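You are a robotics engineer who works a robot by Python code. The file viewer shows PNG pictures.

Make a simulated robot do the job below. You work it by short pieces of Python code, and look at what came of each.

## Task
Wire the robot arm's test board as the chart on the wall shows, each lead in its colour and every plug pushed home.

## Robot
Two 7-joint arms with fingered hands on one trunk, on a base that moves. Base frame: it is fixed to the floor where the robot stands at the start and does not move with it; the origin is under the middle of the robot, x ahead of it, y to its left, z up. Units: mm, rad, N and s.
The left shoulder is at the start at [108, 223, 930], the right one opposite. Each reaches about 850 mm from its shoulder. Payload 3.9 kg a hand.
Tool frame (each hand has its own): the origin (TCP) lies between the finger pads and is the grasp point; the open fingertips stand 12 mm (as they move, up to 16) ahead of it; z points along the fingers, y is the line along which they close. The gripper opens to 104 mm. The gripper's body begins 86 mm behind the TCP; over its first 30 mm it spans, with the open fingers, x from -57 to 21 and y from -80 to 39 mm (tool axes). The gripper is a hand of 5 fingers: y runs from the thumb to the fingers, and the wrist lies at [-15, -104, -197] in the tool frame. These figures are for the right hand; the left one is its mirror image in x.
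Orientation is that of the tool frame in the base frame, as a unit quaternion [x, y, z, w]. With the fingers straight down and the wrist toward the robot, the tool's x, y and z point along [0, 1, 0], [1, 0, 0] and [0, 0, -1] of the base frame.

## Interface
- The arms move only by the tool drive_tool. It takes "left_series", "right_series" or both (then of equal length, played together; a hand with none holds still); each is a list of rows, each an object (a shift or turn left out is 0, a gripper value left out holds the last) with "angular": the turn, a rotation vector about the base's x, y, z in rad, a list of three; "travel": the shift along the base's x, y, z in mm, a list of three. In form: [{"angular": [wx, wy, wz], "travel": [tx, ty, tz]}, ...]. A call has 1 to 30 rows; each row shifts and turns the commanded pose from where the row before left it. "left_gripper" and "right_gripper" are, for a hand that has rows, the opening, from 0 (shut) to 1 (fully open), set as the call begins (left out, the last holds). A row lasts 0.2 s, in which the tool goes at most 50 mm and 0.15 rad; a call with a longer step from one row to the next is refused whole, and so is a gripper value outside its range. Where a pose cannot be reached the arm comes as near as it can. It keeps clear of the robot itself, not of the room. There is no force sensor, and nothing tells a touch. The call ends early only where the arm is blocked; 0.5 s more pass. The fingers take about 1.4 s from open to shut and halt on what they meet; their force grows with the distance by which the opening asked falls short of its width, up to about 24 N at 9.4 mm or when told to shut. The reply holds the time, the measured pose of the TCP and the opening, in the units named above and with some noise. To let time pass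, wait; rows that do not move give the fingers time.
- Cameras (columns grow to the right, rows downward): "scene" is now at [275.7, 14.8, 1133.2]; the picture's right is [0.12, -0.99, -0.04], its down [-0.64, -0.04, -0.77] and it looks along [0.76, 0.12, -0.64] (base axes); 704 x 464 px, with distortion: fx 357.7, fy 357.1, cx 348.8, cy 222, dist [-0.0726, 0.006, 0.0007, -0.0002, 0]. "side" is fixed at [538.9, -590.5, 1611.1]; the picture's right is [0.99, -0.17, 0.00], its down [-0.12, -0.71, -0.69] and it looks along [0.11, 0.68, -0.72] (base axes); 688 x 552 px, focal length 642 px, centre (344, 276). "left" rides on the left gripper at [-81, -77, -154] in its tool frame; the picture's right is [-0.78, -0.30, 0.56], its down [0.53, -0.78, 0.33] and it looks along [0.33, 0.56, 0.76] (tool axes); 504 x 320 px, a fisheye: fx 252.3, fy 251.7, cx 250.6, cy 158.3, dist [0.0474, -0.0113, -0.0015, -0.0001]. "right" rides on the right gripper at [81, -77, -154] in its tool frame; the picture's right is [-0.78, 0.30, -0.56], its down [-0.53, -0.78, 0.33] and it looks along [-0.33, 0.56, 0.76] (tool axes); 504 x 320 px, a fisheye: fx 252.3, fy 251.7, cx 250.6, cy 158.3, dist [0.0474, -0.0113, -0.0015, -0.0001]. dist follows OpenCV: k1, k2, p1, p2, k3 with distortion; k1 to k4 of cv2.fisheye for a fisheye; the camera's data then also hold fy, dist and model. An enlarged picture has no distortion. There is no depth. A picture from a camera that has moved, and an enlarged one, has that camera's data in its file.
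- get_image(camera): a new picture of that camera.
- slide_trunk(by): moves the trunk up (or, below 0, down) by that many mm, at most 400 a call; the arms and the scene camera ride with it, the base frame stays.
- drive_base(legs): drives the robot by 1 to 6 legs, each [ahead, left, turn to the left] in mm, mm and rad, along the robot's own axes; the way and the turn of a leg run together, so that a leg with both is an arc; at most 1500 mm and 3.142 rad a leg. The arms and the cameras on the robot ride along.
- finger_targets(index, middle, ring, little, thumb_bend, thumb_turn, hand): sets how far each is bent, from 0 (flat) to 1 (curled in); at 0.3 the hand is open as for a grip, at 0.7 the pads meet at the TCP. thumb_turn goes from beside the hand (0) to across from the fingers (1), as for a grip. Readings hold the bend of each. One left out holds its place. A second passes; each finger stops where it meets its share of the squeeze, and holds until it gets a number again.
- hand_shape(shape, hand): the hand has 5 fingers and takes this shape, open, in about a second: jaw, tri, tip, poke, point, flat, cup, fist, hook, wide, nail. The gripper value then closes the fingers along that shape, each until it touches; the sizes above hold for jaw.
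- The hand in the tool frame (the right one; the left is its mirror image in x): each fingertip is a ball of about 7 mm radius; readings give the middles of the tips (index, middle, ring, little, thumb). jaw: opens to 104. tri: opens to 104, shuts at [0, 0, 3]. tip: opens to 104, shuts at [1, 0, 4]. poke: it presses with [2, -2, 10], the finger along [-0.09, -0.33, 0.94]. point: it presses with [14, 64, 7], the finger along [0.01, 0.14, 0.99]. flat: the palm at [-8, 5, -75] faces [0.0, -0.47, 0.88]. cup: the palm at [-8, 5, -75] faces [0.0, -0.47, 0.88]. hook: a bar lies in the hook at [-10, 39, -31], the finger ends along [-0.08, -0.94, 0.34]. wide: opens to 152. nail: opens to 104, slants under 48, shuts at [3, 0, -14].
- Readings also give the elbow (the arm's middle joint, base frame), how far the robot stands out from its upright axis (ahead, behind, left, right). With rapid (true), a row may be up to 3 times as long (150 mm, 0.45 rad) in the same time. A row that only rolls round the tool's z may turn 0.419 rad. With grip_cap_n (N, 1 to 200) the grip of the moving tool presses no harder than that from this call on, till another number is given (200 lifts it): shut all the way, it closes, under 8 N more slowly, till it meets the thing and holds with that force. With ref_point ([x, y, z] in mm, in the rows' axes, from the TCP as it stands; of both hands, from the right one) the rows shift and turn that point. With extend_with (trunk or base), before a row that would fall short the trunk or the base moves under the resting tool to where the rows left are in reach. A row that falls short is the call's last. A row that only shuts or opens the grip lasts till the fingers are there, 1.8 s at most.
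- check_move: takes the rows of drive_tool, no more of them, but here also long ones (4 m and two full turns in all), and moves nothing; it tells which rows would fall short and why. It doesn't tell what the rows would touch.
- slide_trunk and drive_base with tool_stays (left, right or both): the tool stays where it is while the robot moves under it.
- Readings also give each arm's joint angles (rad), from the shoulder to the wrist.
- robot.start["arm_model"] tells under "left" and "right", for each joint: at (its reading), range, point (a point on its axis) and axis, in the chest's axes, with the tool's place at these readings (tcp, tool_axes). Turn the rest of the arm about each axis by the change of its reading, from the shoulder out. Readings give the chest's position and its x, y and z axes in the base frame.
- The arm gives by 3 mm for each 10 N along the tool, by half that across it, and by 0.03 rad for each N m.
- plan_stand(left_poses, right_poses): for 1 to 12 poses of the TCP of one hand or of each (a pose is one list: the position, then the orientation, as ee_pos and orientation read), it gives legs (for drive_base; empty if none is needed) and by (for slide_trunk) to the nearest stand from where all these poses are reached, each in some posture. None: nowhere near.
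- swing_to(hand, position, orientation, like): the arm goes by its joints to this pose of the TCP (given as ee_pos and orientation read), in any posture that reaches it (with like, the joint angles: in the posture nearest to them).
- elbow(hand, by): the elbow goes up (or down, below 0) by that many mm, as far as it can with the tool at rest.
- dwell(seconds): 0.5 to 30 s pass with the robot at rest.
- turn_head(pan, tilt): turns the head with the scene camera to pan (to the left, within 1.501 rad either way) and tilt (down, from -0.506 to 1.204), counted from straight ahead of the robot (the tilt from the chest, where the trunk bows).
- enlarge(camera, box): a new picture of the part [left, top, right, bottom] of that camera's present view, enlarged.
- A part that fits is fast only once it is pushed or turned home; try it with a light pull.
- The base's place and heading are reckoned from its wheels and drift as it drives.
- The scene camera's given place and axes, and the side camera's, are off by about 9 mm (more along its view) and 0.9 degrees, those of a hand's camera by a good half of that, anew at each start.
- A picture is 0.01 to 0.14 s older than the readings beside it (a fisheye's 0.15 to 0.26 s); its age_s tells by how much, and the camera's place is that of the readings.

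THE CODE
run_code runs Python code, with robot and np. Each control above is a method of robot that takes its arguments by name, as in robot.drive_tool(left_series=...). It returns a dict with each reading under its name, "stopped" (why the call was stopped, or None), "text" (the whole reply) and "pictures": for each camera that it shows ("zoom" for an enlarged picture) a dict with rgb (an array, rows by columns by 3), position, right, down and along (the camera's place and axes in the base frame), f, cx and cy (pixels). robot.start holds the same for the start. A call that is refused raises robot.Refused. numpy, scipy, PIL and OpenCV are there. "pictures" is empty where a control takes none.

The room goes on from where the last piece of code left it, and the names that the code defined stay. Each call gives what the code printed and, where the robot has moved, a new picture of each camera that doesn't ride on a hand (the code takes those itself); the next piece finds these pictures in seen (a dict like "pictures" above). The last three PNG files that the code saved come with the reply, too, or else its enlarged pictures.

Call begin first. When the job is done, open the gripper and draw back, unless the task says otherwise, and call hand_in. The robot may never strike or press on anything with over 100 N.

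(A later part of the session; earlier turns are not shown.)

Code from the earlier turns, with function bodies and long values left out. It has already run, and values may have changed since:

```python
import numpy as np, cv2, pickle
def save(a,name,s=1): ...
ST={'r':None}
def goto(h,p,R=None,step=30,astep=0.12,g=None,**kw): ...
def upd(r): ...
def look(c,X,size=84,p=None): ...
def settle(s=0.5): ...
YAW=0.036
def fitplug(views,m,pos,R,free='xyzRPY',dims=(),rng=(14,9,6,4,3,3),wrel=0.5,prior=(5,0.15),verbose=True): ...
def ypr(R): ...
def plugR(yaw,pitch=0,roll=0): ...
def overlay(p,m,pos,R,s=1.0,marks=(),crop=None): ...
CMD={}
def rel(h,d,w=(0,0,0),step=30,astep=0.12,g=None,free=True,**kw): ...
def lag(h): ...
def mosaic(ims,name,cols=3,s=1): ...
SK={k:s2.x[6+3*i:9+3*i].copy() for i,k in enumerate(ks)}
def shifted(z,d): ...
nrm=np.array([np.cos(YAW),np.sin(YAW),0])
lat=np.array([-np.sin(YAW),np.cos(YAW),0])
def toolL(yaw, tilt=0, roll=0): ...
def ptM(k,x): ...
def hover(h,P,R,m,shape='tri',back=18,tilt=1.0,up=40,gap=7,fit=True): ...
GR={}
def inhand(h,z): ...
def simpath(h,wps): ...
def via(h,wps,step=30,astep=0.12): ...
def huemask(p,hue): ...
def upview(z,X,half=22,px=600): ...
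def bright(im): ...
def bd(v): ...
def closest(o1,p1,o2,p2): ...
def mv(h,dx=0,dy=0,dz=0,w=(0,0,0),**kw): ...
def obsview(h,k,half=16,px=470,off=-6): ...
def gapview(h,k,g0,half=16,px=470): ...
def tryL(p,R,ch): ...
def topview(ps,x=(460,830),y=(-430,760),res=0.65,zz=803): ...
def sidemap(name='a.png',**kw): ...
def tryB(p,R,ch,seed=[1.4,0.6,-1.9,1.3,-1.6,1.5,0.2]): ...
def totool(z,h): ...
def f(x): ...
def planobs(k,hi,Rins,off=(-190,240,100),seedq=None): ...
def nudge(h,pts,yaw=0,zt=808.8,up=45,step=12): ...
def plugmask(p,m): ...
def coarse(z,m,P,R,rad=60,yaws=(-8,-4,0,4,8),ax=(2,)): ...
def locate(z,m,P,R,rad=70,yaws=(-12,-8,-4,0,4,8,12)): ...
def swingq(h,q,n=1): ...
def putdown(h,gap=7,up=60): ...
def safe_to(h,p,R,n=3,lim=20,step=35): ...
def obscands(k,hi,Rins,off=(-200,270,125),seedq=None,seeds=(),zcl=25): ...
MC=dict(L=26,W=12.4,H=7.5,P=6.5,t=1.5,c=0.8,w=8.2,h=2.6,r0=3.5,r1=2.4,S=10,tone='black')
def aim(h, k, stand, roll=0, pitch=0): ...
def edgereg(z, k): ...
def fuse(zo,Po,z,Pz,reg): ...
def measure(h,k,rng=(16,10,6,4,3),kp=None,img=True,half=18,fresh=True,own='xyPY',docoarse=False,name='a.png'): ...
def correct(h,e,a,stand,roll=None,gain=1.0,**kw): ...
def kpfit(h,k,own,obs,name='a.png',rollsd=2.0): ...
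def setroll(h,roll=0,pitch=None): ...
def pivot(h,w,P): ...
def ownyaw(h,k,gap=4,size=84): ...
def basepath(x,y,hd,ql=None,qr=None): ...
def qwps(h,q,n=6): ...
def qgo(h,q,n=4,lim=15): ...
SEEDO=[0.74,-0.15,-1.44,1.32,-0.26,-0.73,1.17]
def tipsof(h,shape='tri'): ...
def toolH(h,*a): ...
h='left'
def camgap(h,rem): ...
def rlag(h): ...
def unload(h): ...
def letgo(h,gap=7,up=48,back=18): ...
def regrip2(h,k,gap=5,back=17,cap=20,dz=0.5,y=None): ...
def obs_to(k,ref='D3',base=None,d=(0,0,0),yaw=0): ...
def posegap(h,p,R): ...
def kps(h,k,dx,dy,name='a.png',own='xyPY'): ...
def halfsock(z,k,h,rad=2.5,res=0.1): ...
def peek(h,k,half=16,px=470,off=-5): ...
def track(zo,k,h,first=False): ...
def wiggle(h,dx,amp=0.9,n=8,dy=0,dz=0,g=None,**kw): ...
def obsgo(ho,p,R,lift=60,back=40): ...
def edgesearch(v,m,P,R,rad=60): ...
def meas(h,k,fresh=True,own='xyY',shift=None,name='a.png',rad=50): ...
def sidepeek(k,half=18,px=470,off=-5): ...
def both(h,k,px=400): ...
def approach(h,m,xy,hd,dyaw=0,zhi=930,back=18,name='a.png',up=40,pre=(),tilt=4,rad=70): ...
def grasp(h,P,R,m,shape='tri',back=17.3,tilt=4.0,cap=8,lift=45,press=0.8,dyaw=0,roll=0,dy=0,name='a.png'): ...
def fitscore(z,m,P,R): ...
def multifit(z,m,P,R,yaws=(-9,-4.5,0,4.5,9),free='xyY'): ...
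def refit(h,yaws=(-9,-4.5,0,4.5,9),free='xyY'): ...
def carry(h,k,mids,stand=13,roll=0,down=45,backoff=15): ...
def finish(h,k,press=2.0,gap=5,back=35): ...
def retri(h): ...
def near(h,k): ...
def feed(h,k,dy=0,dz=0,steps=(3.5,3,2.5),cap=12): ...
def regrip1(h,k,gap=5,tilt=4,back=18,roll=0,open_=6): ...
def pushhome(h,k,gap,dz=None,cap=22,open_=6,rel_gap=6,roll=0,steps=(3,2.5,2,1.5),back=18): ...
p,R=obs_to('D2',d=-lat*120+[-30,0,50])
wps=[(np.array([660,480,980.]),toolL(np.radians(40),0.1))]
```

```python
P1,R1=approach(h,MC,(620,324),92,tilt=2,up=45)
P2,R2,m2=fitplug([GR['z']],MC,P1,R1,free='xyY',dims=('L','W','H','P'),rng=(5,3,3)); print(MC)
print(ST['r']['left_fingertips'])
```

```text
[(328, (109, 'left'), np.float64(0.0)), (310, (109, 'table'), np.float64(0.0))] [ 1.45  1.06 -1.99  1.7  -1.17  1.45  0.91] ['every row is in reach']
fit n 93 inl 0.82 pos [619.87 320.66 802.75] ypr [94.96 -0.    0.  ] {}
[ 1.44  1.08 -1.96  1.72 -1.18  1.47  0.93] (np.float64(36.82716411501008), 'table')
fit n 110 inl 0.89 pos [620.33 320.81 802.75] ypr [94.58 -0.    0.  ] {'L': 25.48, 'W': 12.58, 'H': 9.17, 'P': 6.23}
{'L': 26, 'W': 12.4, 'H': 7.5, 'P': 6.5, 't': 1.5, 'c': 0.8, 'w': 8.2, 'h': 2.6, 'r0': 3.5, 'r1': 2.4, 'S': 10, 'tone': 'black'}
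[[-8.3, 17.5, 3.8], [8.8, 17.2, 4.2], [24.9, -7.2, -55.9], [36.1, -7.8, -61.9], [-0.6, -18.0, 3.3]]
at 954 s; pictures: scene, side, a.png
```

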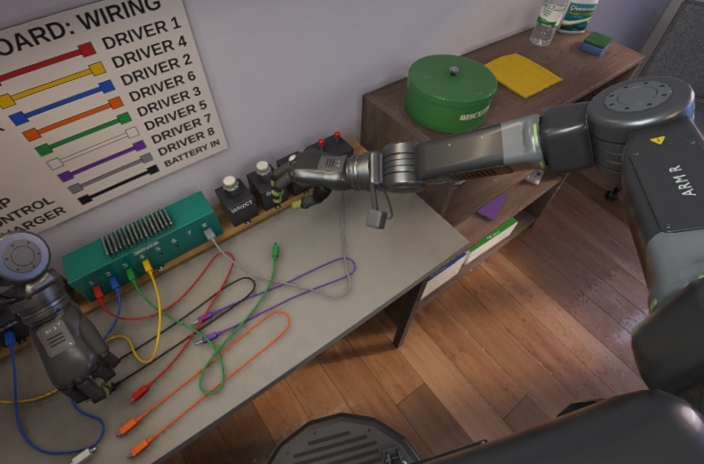

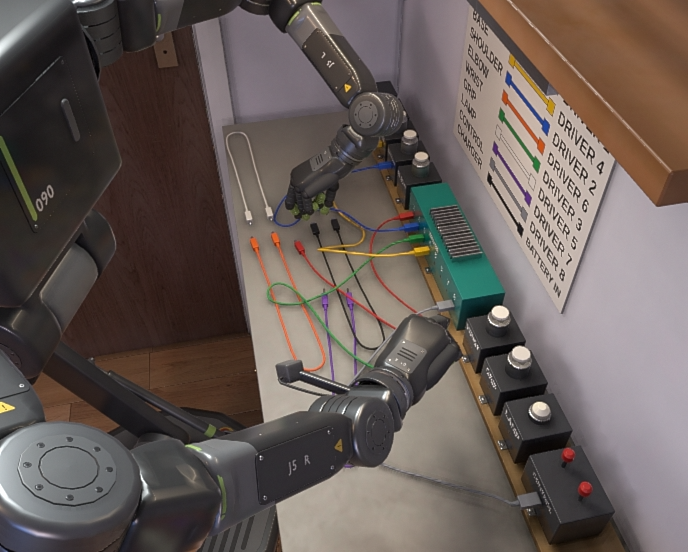

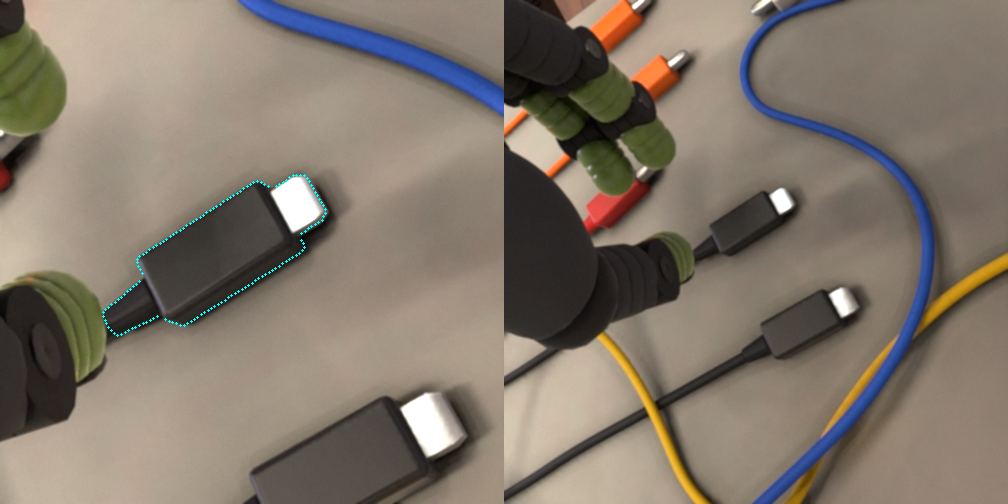

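```python
grasp(h,P1,R1,MC,tilt=1.5,back=17,cap=5,press=1.3,lift=30,name='b.png')
zs_=look('side',CMD[h][0],115); zo=look('right',CMD[h][0],84)
mosaic([bright(upview(zs_,CMD[h][0]+[0,0,-5],28,630)['rgb']),bright(upview(zo,CMD[h][0]+[0,0,-5],28,630)['rgb'])],'a.png')
```

```text
descend [(810.0, 0.4), (808.5, 1.0), (807.0, 1.9), (805.5, 3.3)] contact 808.8499999999999
fit n 55 inl 0.9 pos [621.6  318.66 802.75] ypr [90.44 -0.    0.  ] {}
width 7.1
multifit 108 [622.95 321.54 830.38] [86.6  0.1 -0.2]
[ 19.65  27.66 198.58]
at 961 s; pictures: scene, side, b.png, a.png
```

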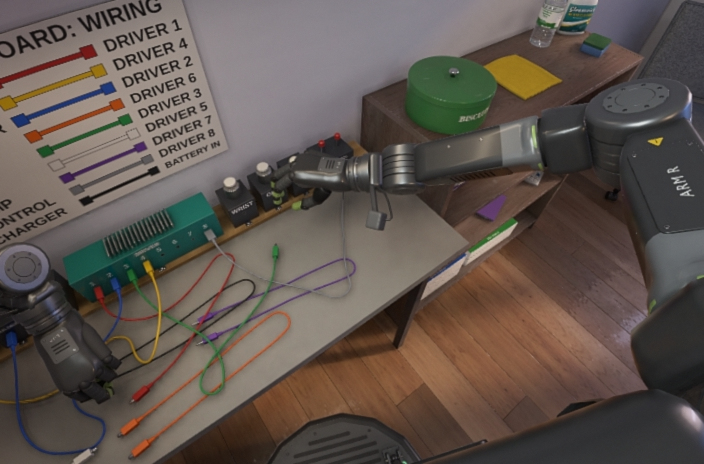

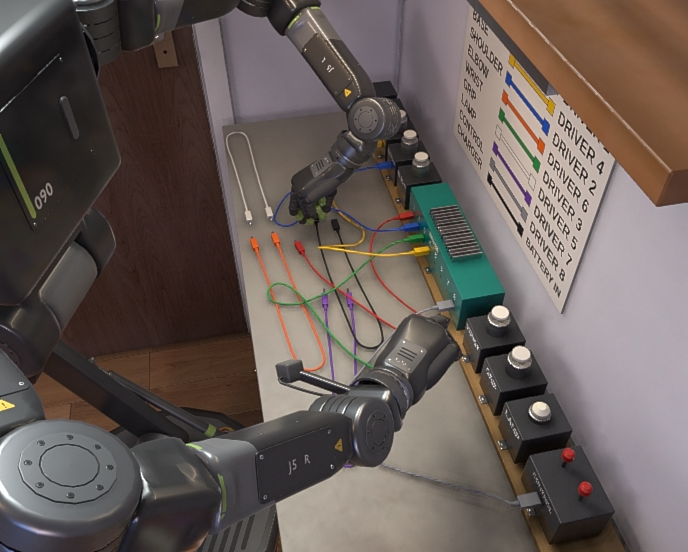

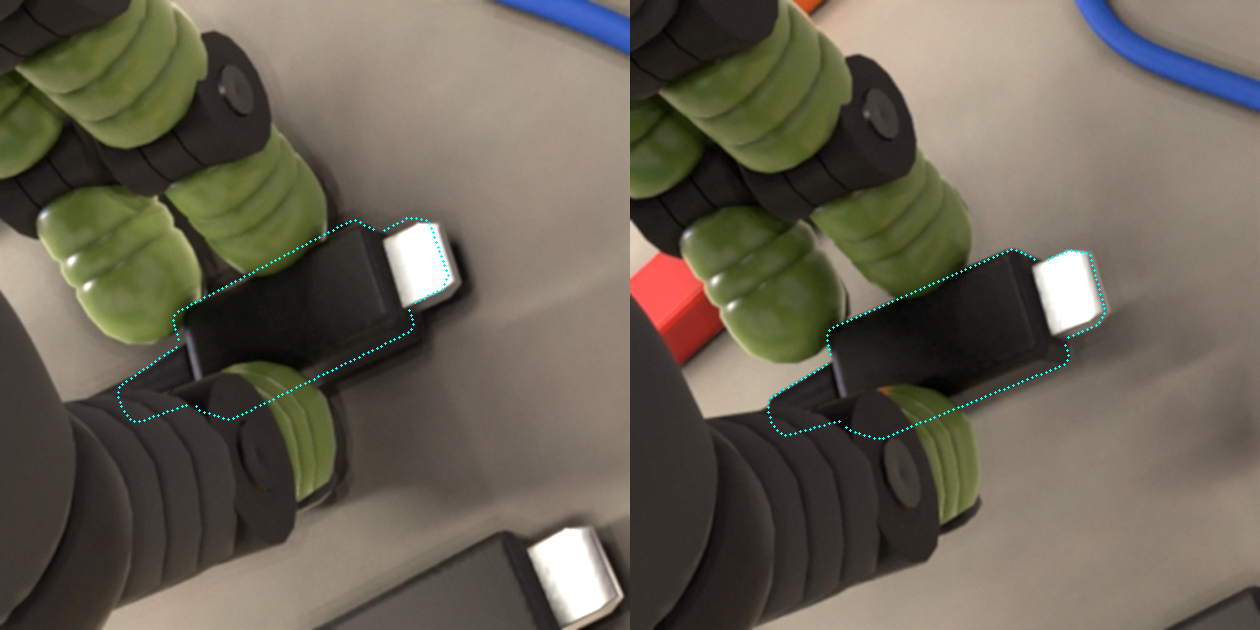

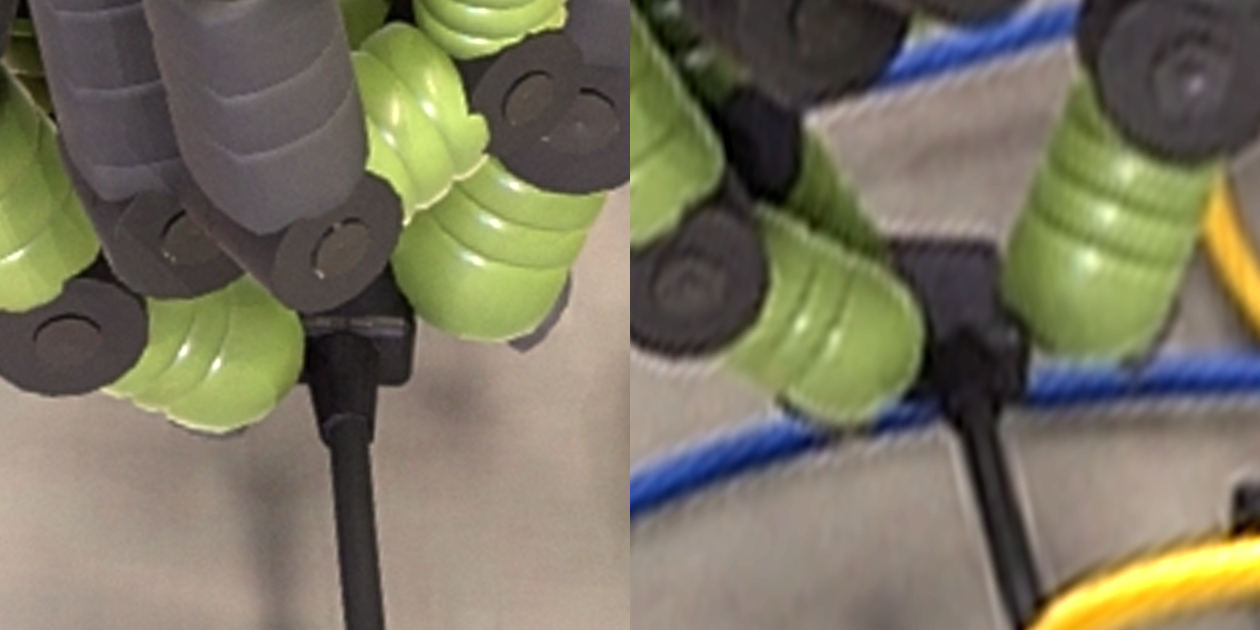

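```python
R0=CMD[h][1]; wps=[(np.array([625,330,870.]),R0),(np.array([635,520,885.]),R0)]
if simpath(h,wps): via(h,wps,step=15)
im=refit(h); z=look('right',[650,120,805],120); mosaic([im,bright(z['rgb'])],'a.png')
```

```text
[(325, (100, 'table'), np.float64(0.0)), (388, (93, 'left'), np.float64(0.0))] [ 1.49  1.45 -1.98  1.45 -1.28  1.68  0.39] ['every row is in reach']
multifit 142 [636.9  537.5  874.19] [86.5  0.1 -0.1]
[ 19.97  27.41 198.47]
at 965 s; pictures: scene, side, a.png
```

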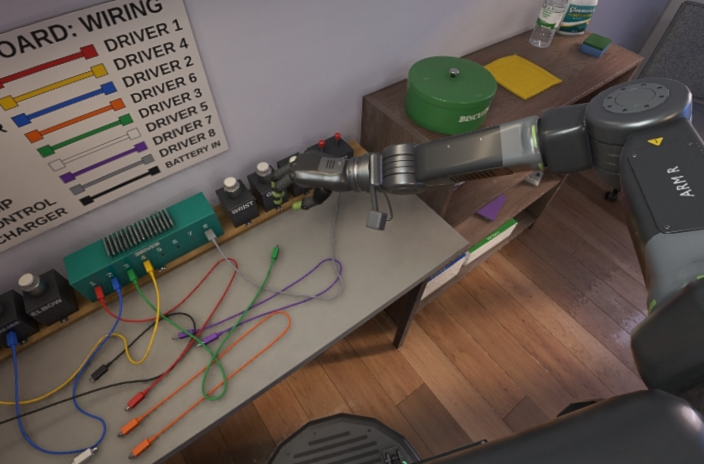

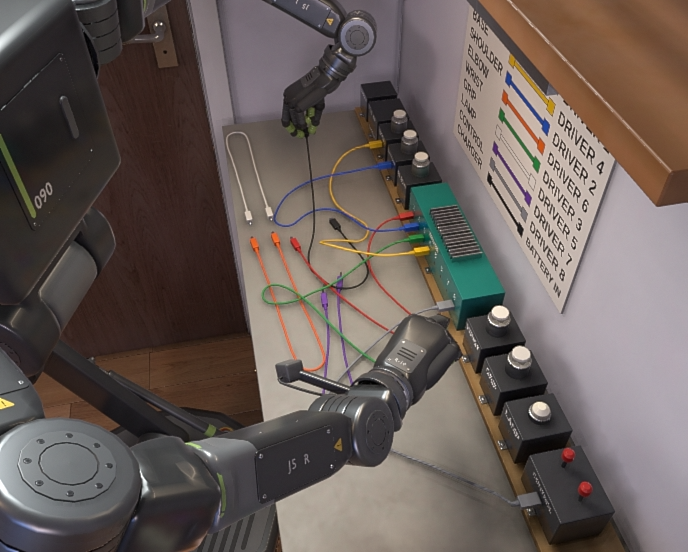

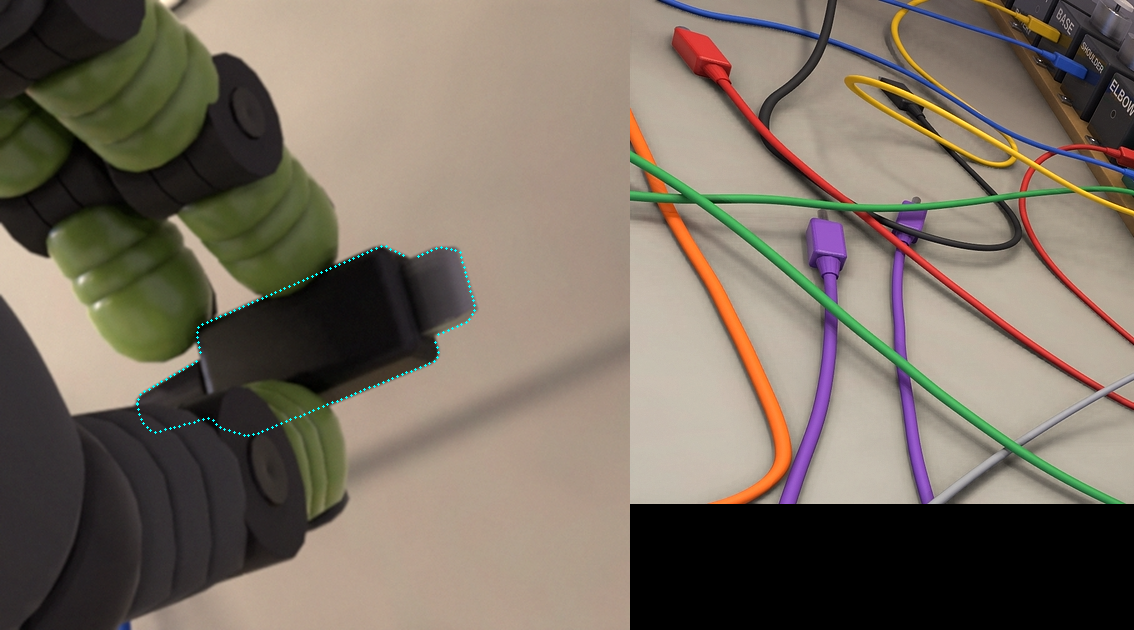

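```python
Rt=toolL(np.radians(90),0.45,0.15); wps=[(np.array([630,480,970.]),toolL(np.radians(92),0.25,0.1)),(np.array([630,470,1060.]),Rt)]
if simpath(h,wps):
    via(h,wps,step=15); settle()
    z=look('right',[650,170,815],120); zs_=look('side',[640,220,830],200); mosaic([bright(z['rgb']),bright(zs_['rgb'])],'a.png')
```

```text
[(472, (86, 'back'), np.float64(0.0)), (427, (83, 'back'), np.float64(48.6))] [ 2.2   1.14 -2.55  1.7  -1.13  1.99  0.88] ['left hand would fall short: row 4 (row 4: joint 3, 6 at its end (1 is at the shoulder); short by 41.0 mm and 0.087 rad; another posture of the arm reaches the last pose; with extend_with the robot looks for a place from which the rows are in reach)']
at 965 s; pictures: scene, side
```

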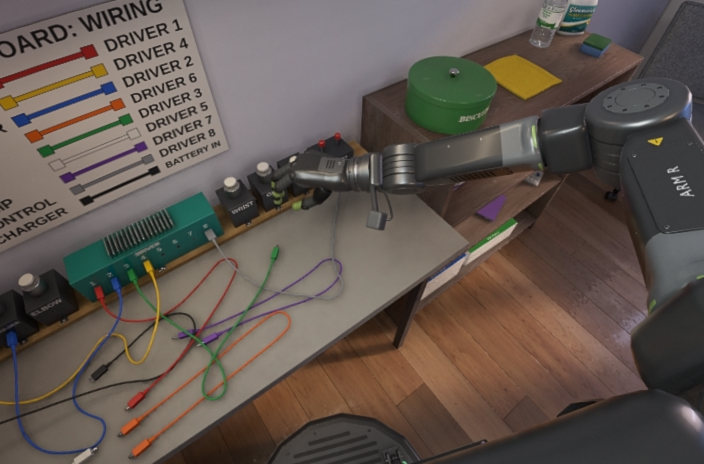

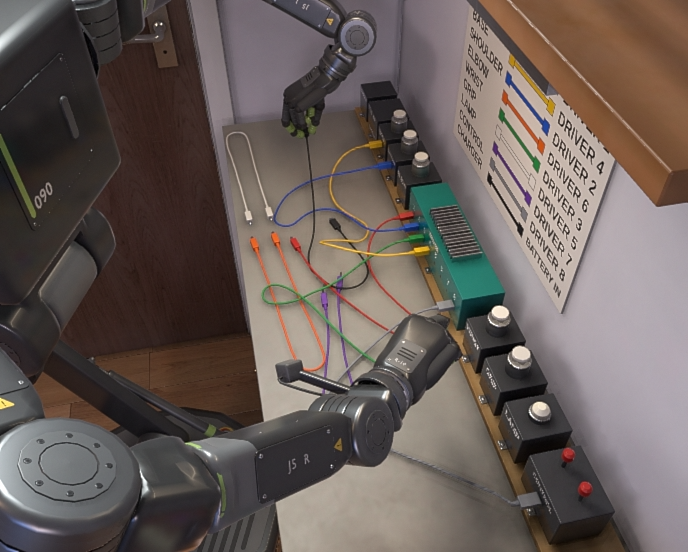

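```python
Rt=toolL(np.radians(85),0.4,-0.4); wps=[(np.array([640,480,970.]),toolL(np.radians(90),0.2,-0.2)),(np.array([650,470,1060.]),Rt)]
if simpath(h,wps):
    via(h,wps,step=15); settle()
    z=look('right',[650,170,815],120); zs_=look('side',[640,220,830],200); mosaic([bright(z['rgb']),bright(zs_['rgb'])],'a.png')
```

```text
[(486, (78, 'left'), np.float64(0.0)), (476, (76, 'left'), np.float64(8.4))] [ 2.58  1.48 -2.55  2.04 -1.52  1.99  0.98] ['left hand would fall short: row 4 (row 4: joint 3, 6 at its end (1 is at the shoulder); short by 12.0 mm and 0.035 rad; another posture of the arm reaches the last pose; with extend_with the robot looks for a place from which the rows are in reach)']
at 965 s; pictures: scene, side
```

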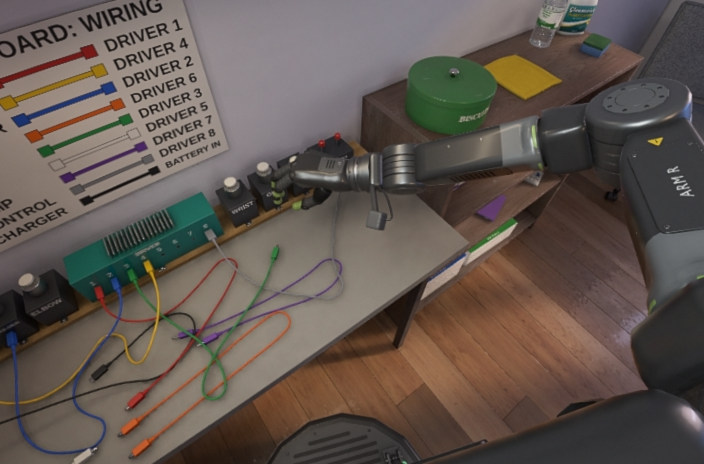

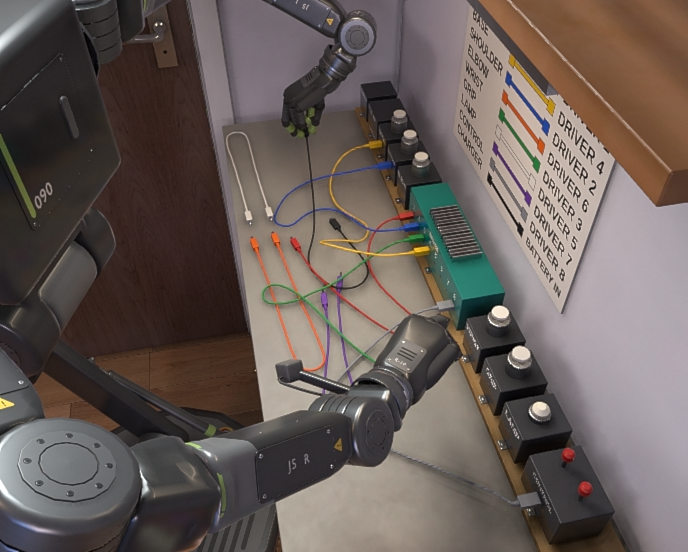

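```python
for Rt,pt in ((toolL(np.radians(75),0.35,-0.55),[665,475,1045.]),(toolL(np.radians(70),0.3,-0.55),[670,480,1030.])):
    wps=[(np.array([645,490,960.]),toolL(np.radians(85),0.2,-0.25)),(np.array(pt),Rt)]
    if simpath(h,wps):
        via(h,wps,step=15); settle()
        z=look('right',[650,170,815],120); zs_=look('side',[640,220,830],200); mosaic([bright(z['rgb']),bright(zs_['rgb'])],'a.png'); break
```

```text
[(489, (73, 'left'), np.float64(0.0)), (489, (62, 'left'), np.float64(0.0))] [ 1.72  1.66 -1.64  2.14 -1.72  1.89  0.74] ['every row is in reach']
at 969 s; pictures: scene, side, a.png
```

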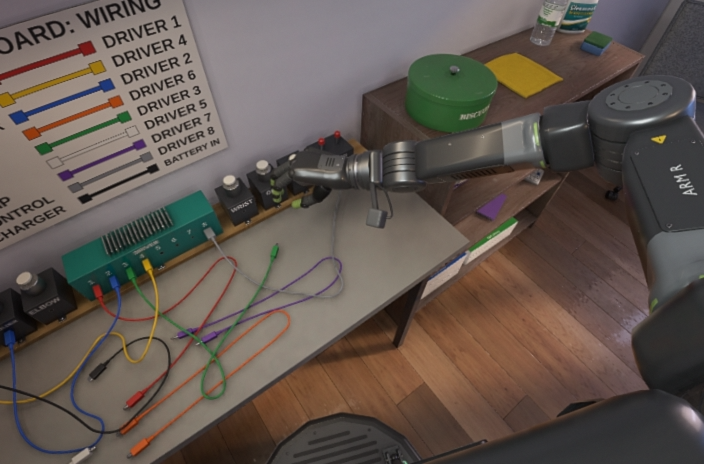

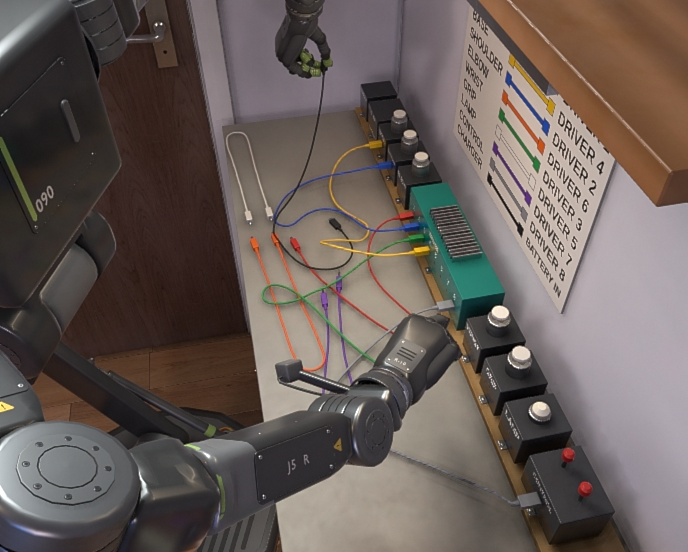

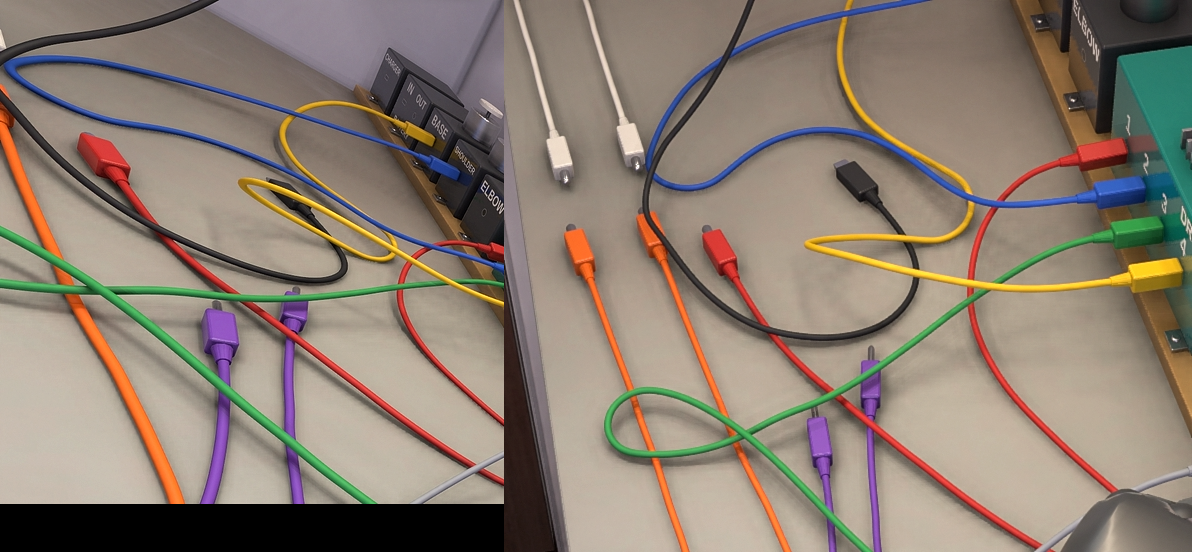

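```python
wps=[(np.array([690,600,960.]),toolL(np.radians(45),0.15,-0.15)),(np.array([710,650,900.]),toolL(np.radians(15),0.05,0))]
if simpath(h,wps): via(h,wps,step=20)
save(refit(h),'b.png'); print(ST['r']['left_width'])
C_=obscands('CH','left',toolL(YAW+0.15,0.03),off=(-225,310,115),seeds=[SEEDO,[0.87,-0.11,-1.44,1.16,0.69,-0.05,0.13]],zcl=45)
```

```text
[(513, (60, 'left'), np.float64(0.0)), (547, (63, 'back'), np.float64(0.0))] [ 1.4   1.58 -1.82  1.51 -2.11  1.48 -0.86] ['every row is in reach']
multifit 126 [730.72 651.07 889.84] [ 7.3  1.8 -0.3]
[ 20.23  27.18 198.39]
5.2
  [ 0.74 -0.28 -1.4   1.24 -0.22 -0.52  0.79] 4.4 cam [-265. -393.  130.] [-33. -23.] gap 196.0 tcp [711. 296. 912.] rot 0.16
  [ 0.77 -0.18 -1.5   1.34 -0.4  -0.53  1.34] 4.6 cam [-276. -411.  143.] [-37. -15.] gap 218.0 tcp [695. 282. 912.] rot 0.26
  [ 0.74 -0.28 -1.4   1.23 -0.2  -0.51  0.77] 4.4 cam [-265. -394.  130.] [-32. -23.] gap 195.0 tcp [711. 297. 912.] rot 0.16
  ins q [ 1.36  1.42 -1.97  1.26 -2.05  1.26 -0.94] 0.0
at 973 s; pictures: scene, side, b.png
```

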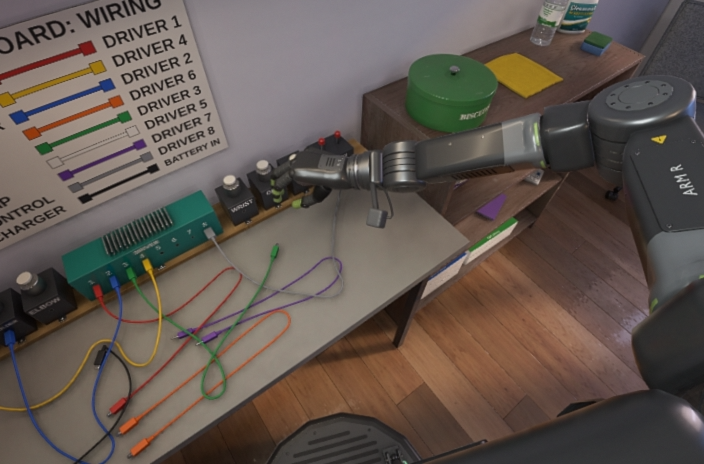

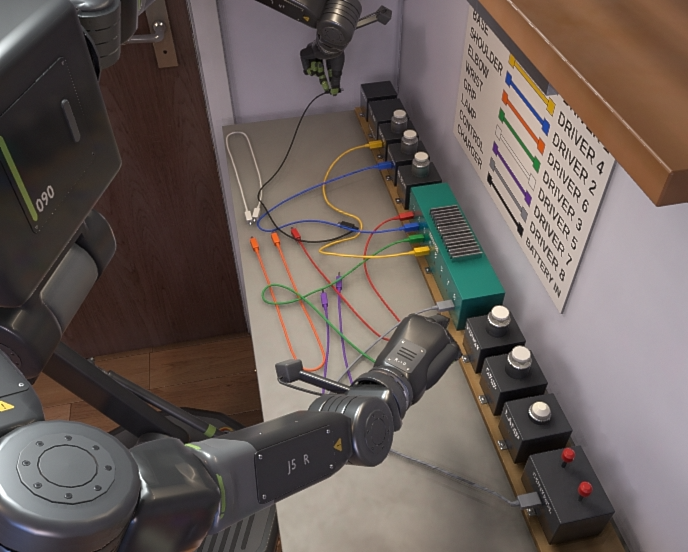

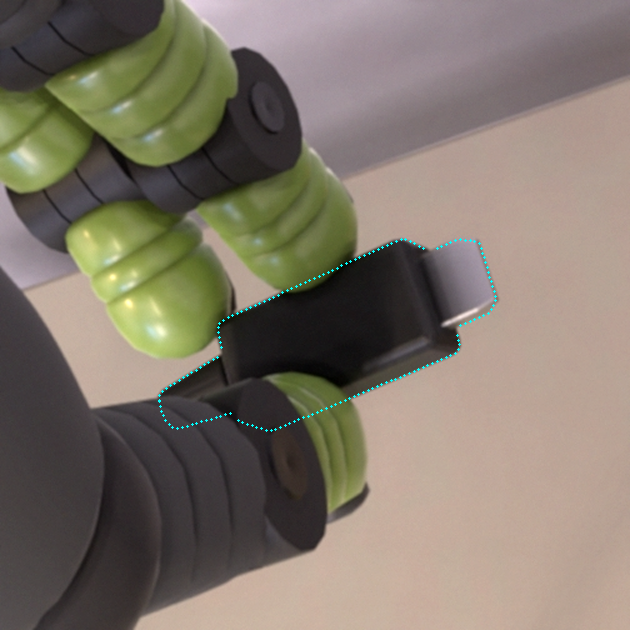

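```python
obsgo('right',C_[0][2],C_[0][3],lift=20,back=10); OBS_CH=[CMD['right'][0].copy(),CMD['right'][1].copy()]
p,R=aim(h,'CH',12); print(posegap(h,p+nrm*20,R))
e,a=carry(h,'CH',[],stand=12,down=30)
```

```text
[(547, (138, 'tin'), np.float64(0.0)), (184, (145, 'table'), np.float64(0.0)), (188, (124, 'boxes'), np.float64(0.0))] [ 0.53 -0.34 -1.15  1.24 -0.1  -0.48  0.32] ['every row is in reach']
[ 0.79 -0.26 -1.48  1.26 -0.24 -0.53  0.92] (np.float64(69.69727374793615), 'boxes')
[(10, 'boxes', 7), (11, 'boxes', -1), (12, 'boxes', -3), (14, 'boxes', -6), (15, 'back', 6)]
hand ypr [9.3 1.4 0.2]
[(204, (41, 'back'), np.float64(0.0)), (200, (26, 'back'), np.float64(0.1))] [ 1.24  1.43 -1.79  1.26 -2.09  1.31 -0.99] ['every row is in reach']
sock 0.95 tip [-8.81 -0.99  0.2 ] ypr [-0.  -0.   0.1] own shift [ 0.  -0.2 -0.1] edge (2.3, 39, 42) w 5.2 depth 199.2
at 980 s; pictures: scene, side, a.png
```

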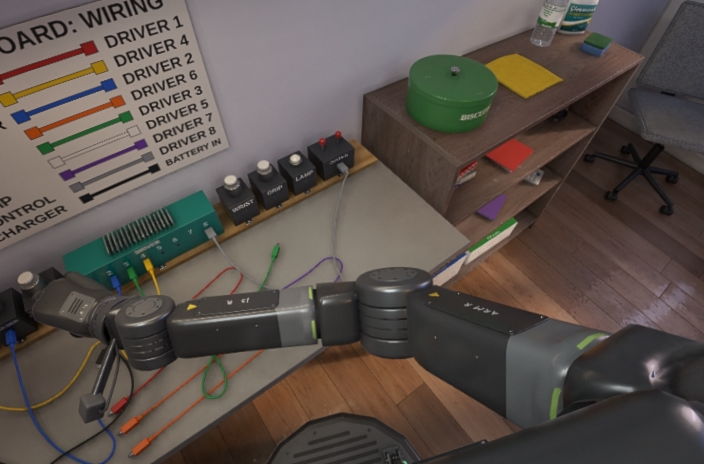

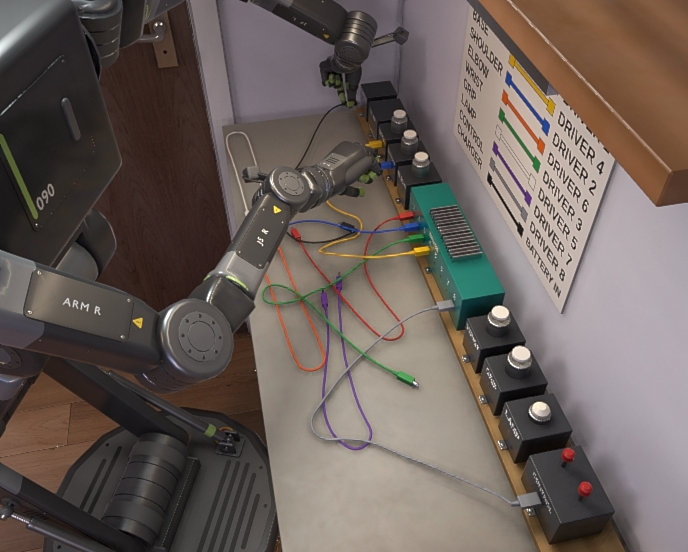

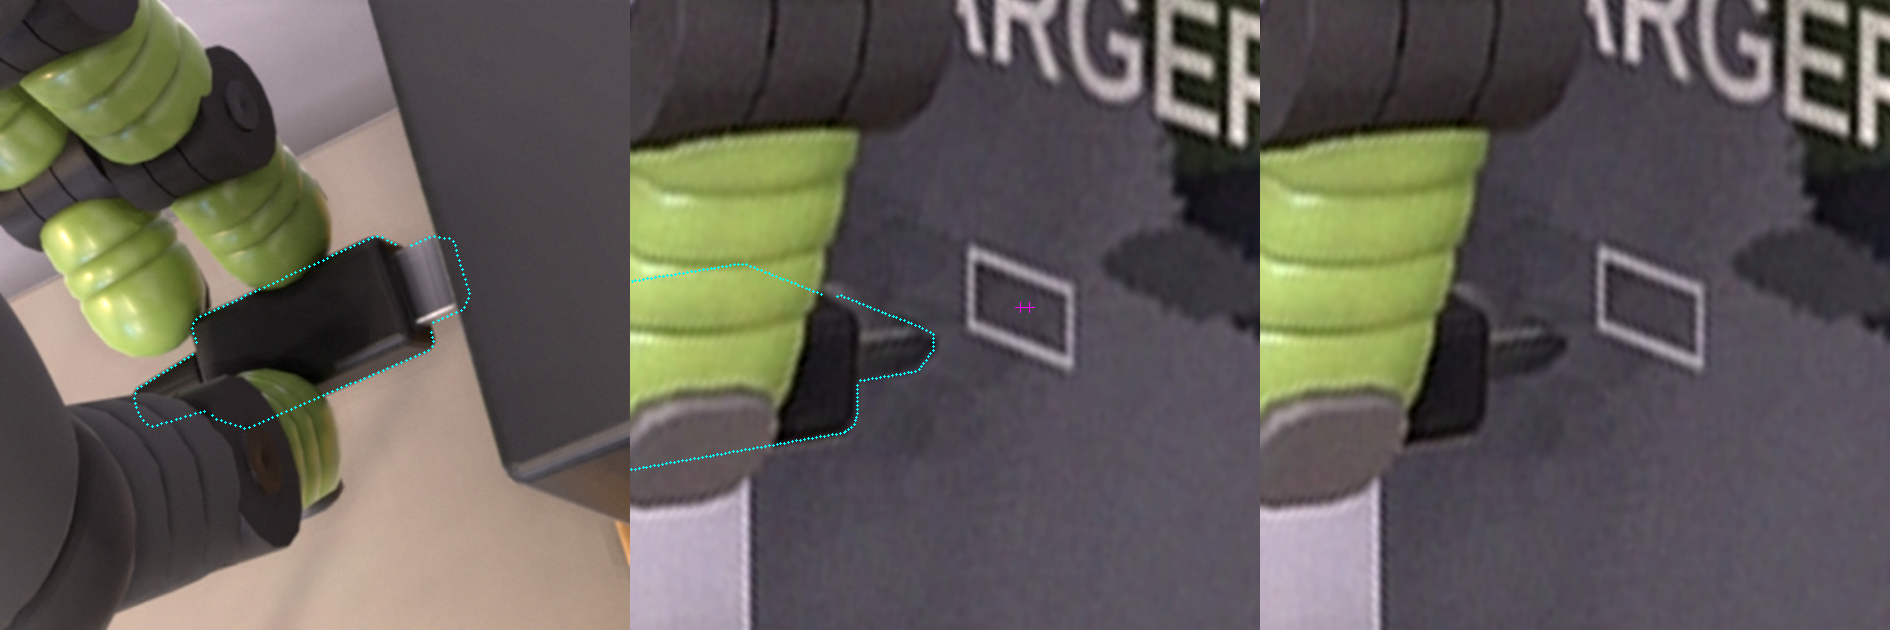

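```python
mv(h,6.0,0.2,-0.2); near(h,'CH')
```

```text
lag [-0.   0.2 -0.2] w 5.2 s 0.81
at 981 s; pictures: scene, side, a.png
```

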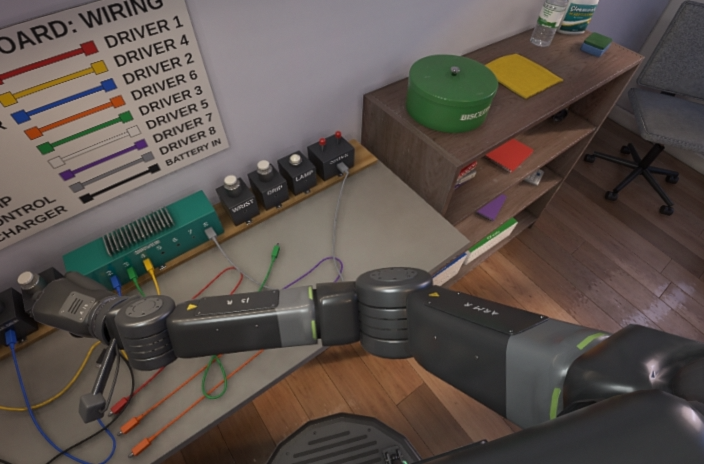

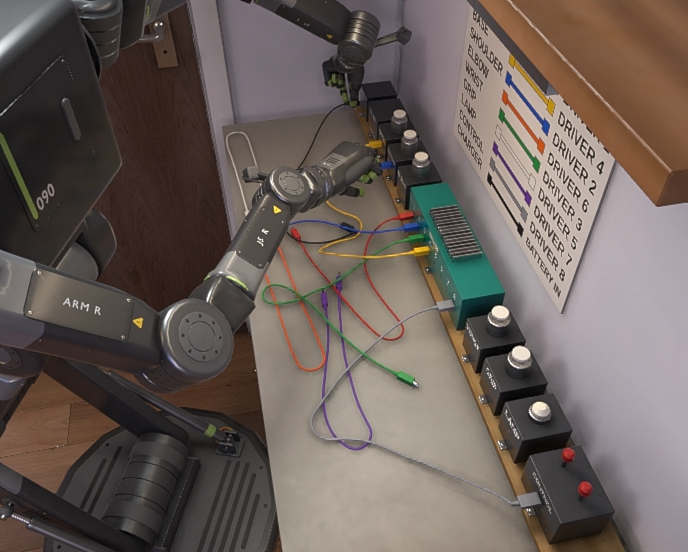

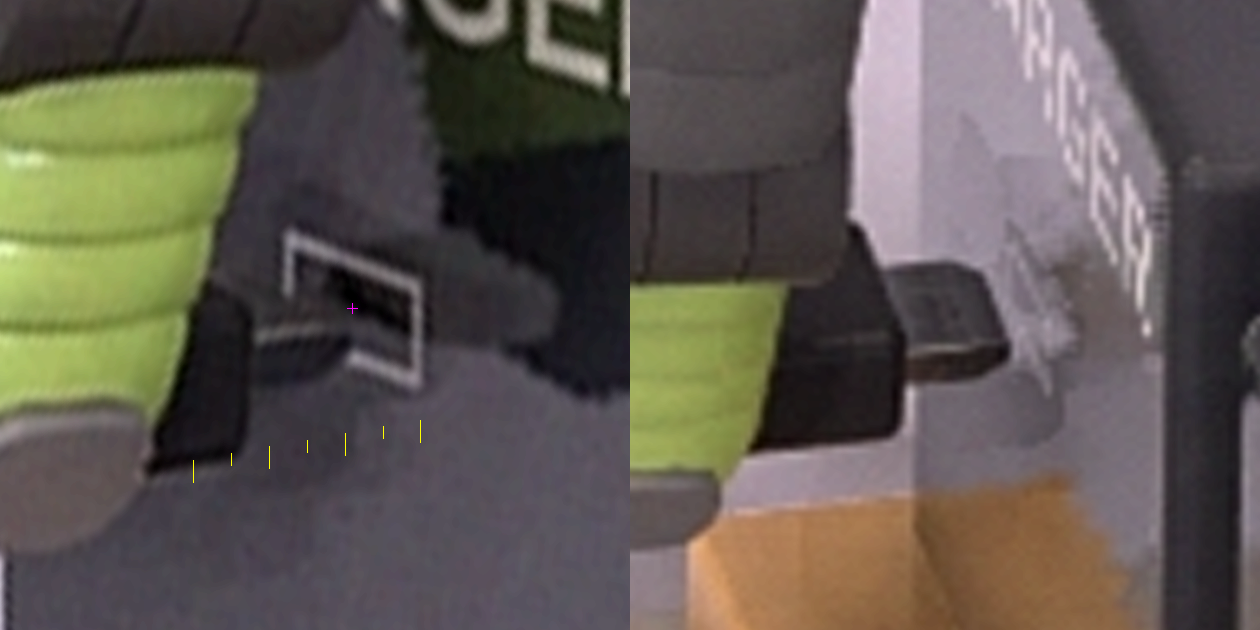

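```python
mv(h,1.0,-0.8,0.4); ims=[both(h,'CH')]
mv(h,2.0); ims.append(both(h,'CH'))
wiggle(h,1.5,amp=0.5); ims.append(both(h,'CH'))
mosaic(ims,'a.png',cols=4)
```

```text
lag [-0.5  0.9 -0.6] w 5.2 s 0.81
  lag [ 1.4  0.4 -0.8] w 0.0 s 0.95
  lag [-0.2 -0.3 -0.5] w 0.0 s 0.95
at 985 s; pictures: scene, side, a.png
```

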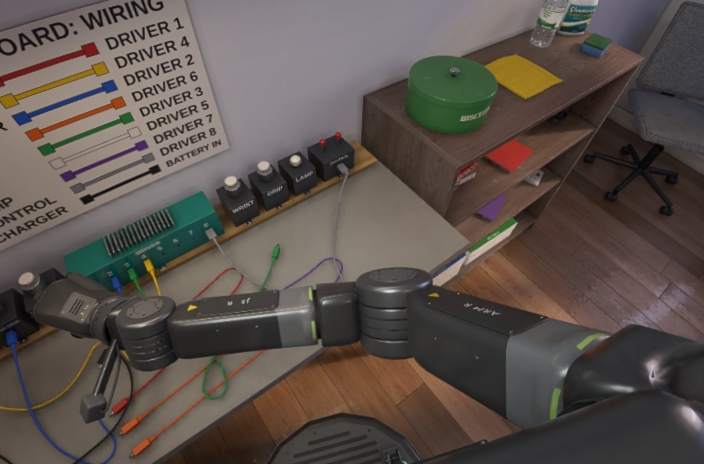

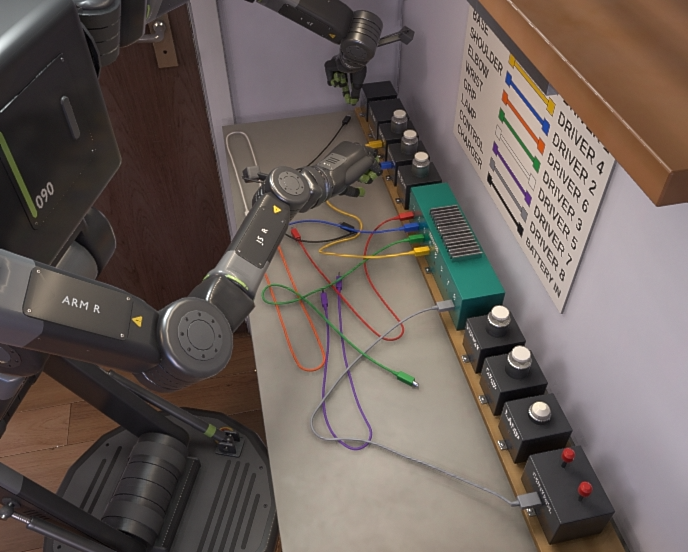

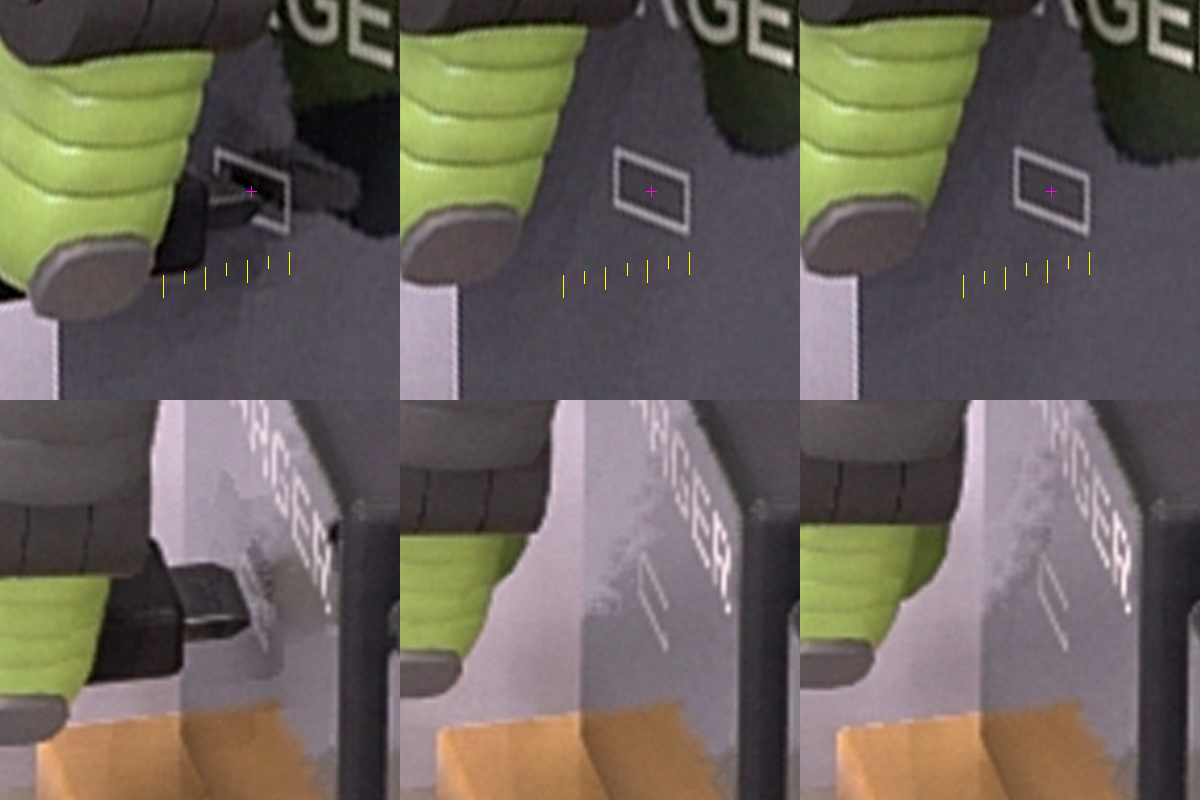

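```python
mv(h,-50,-15,45); upd(robot.hand_shape(shape='nail',hand=h))
for g in (40,30,22.4,16,12):
    rel(h,[0,0,0],g=g/104,grip_cap_n=10); settle(); t=np.array(ST['r']['left_fingertips']); print(g,ST['r']['left_width'],t[0],t[4],t[1])
rel(h,[0,0,0],g=22.4/104); settle()
z=look(h,[740,660,803],170); zs_=look('side',[740,660,830],115); zo=look('right',CMD[h][0]+[0,0,10],84)
mosaic([bright(z['rgb']),bright(zs_['rgb']),bright(upview(zo,CMD[h][0]+[0,0,15],50,550)['rgb'])],'a.png')
```

```text
40 39.8 [ -1.2  26.9 -13.4] [ -1.4 -27.9 -16. ] [  9.5  -3.5 -46.4]
30 30.2 [ -2.1  22.2 -15.3] [ -1.5 -23.2 -14.9] [  9.5  -3.5 -46.4]
22.4 22.4 [ -3.1  18.8 -13. ] [ -2.1 -18.9 -14.8] [  9.5  -3.5 -46.4]
16 16.1 [ -3.   15.  -13.8] [ -1.3 -16.5 -14.7] [  9.5  -3.5 -46.4]
12 11.2 [ -3.1  12.8 -12.5] [ -2.5 -13.9 -14.9] [  9.5  -3.5 -46.4]
at 998 s; pictures: scene, side, a.png
```

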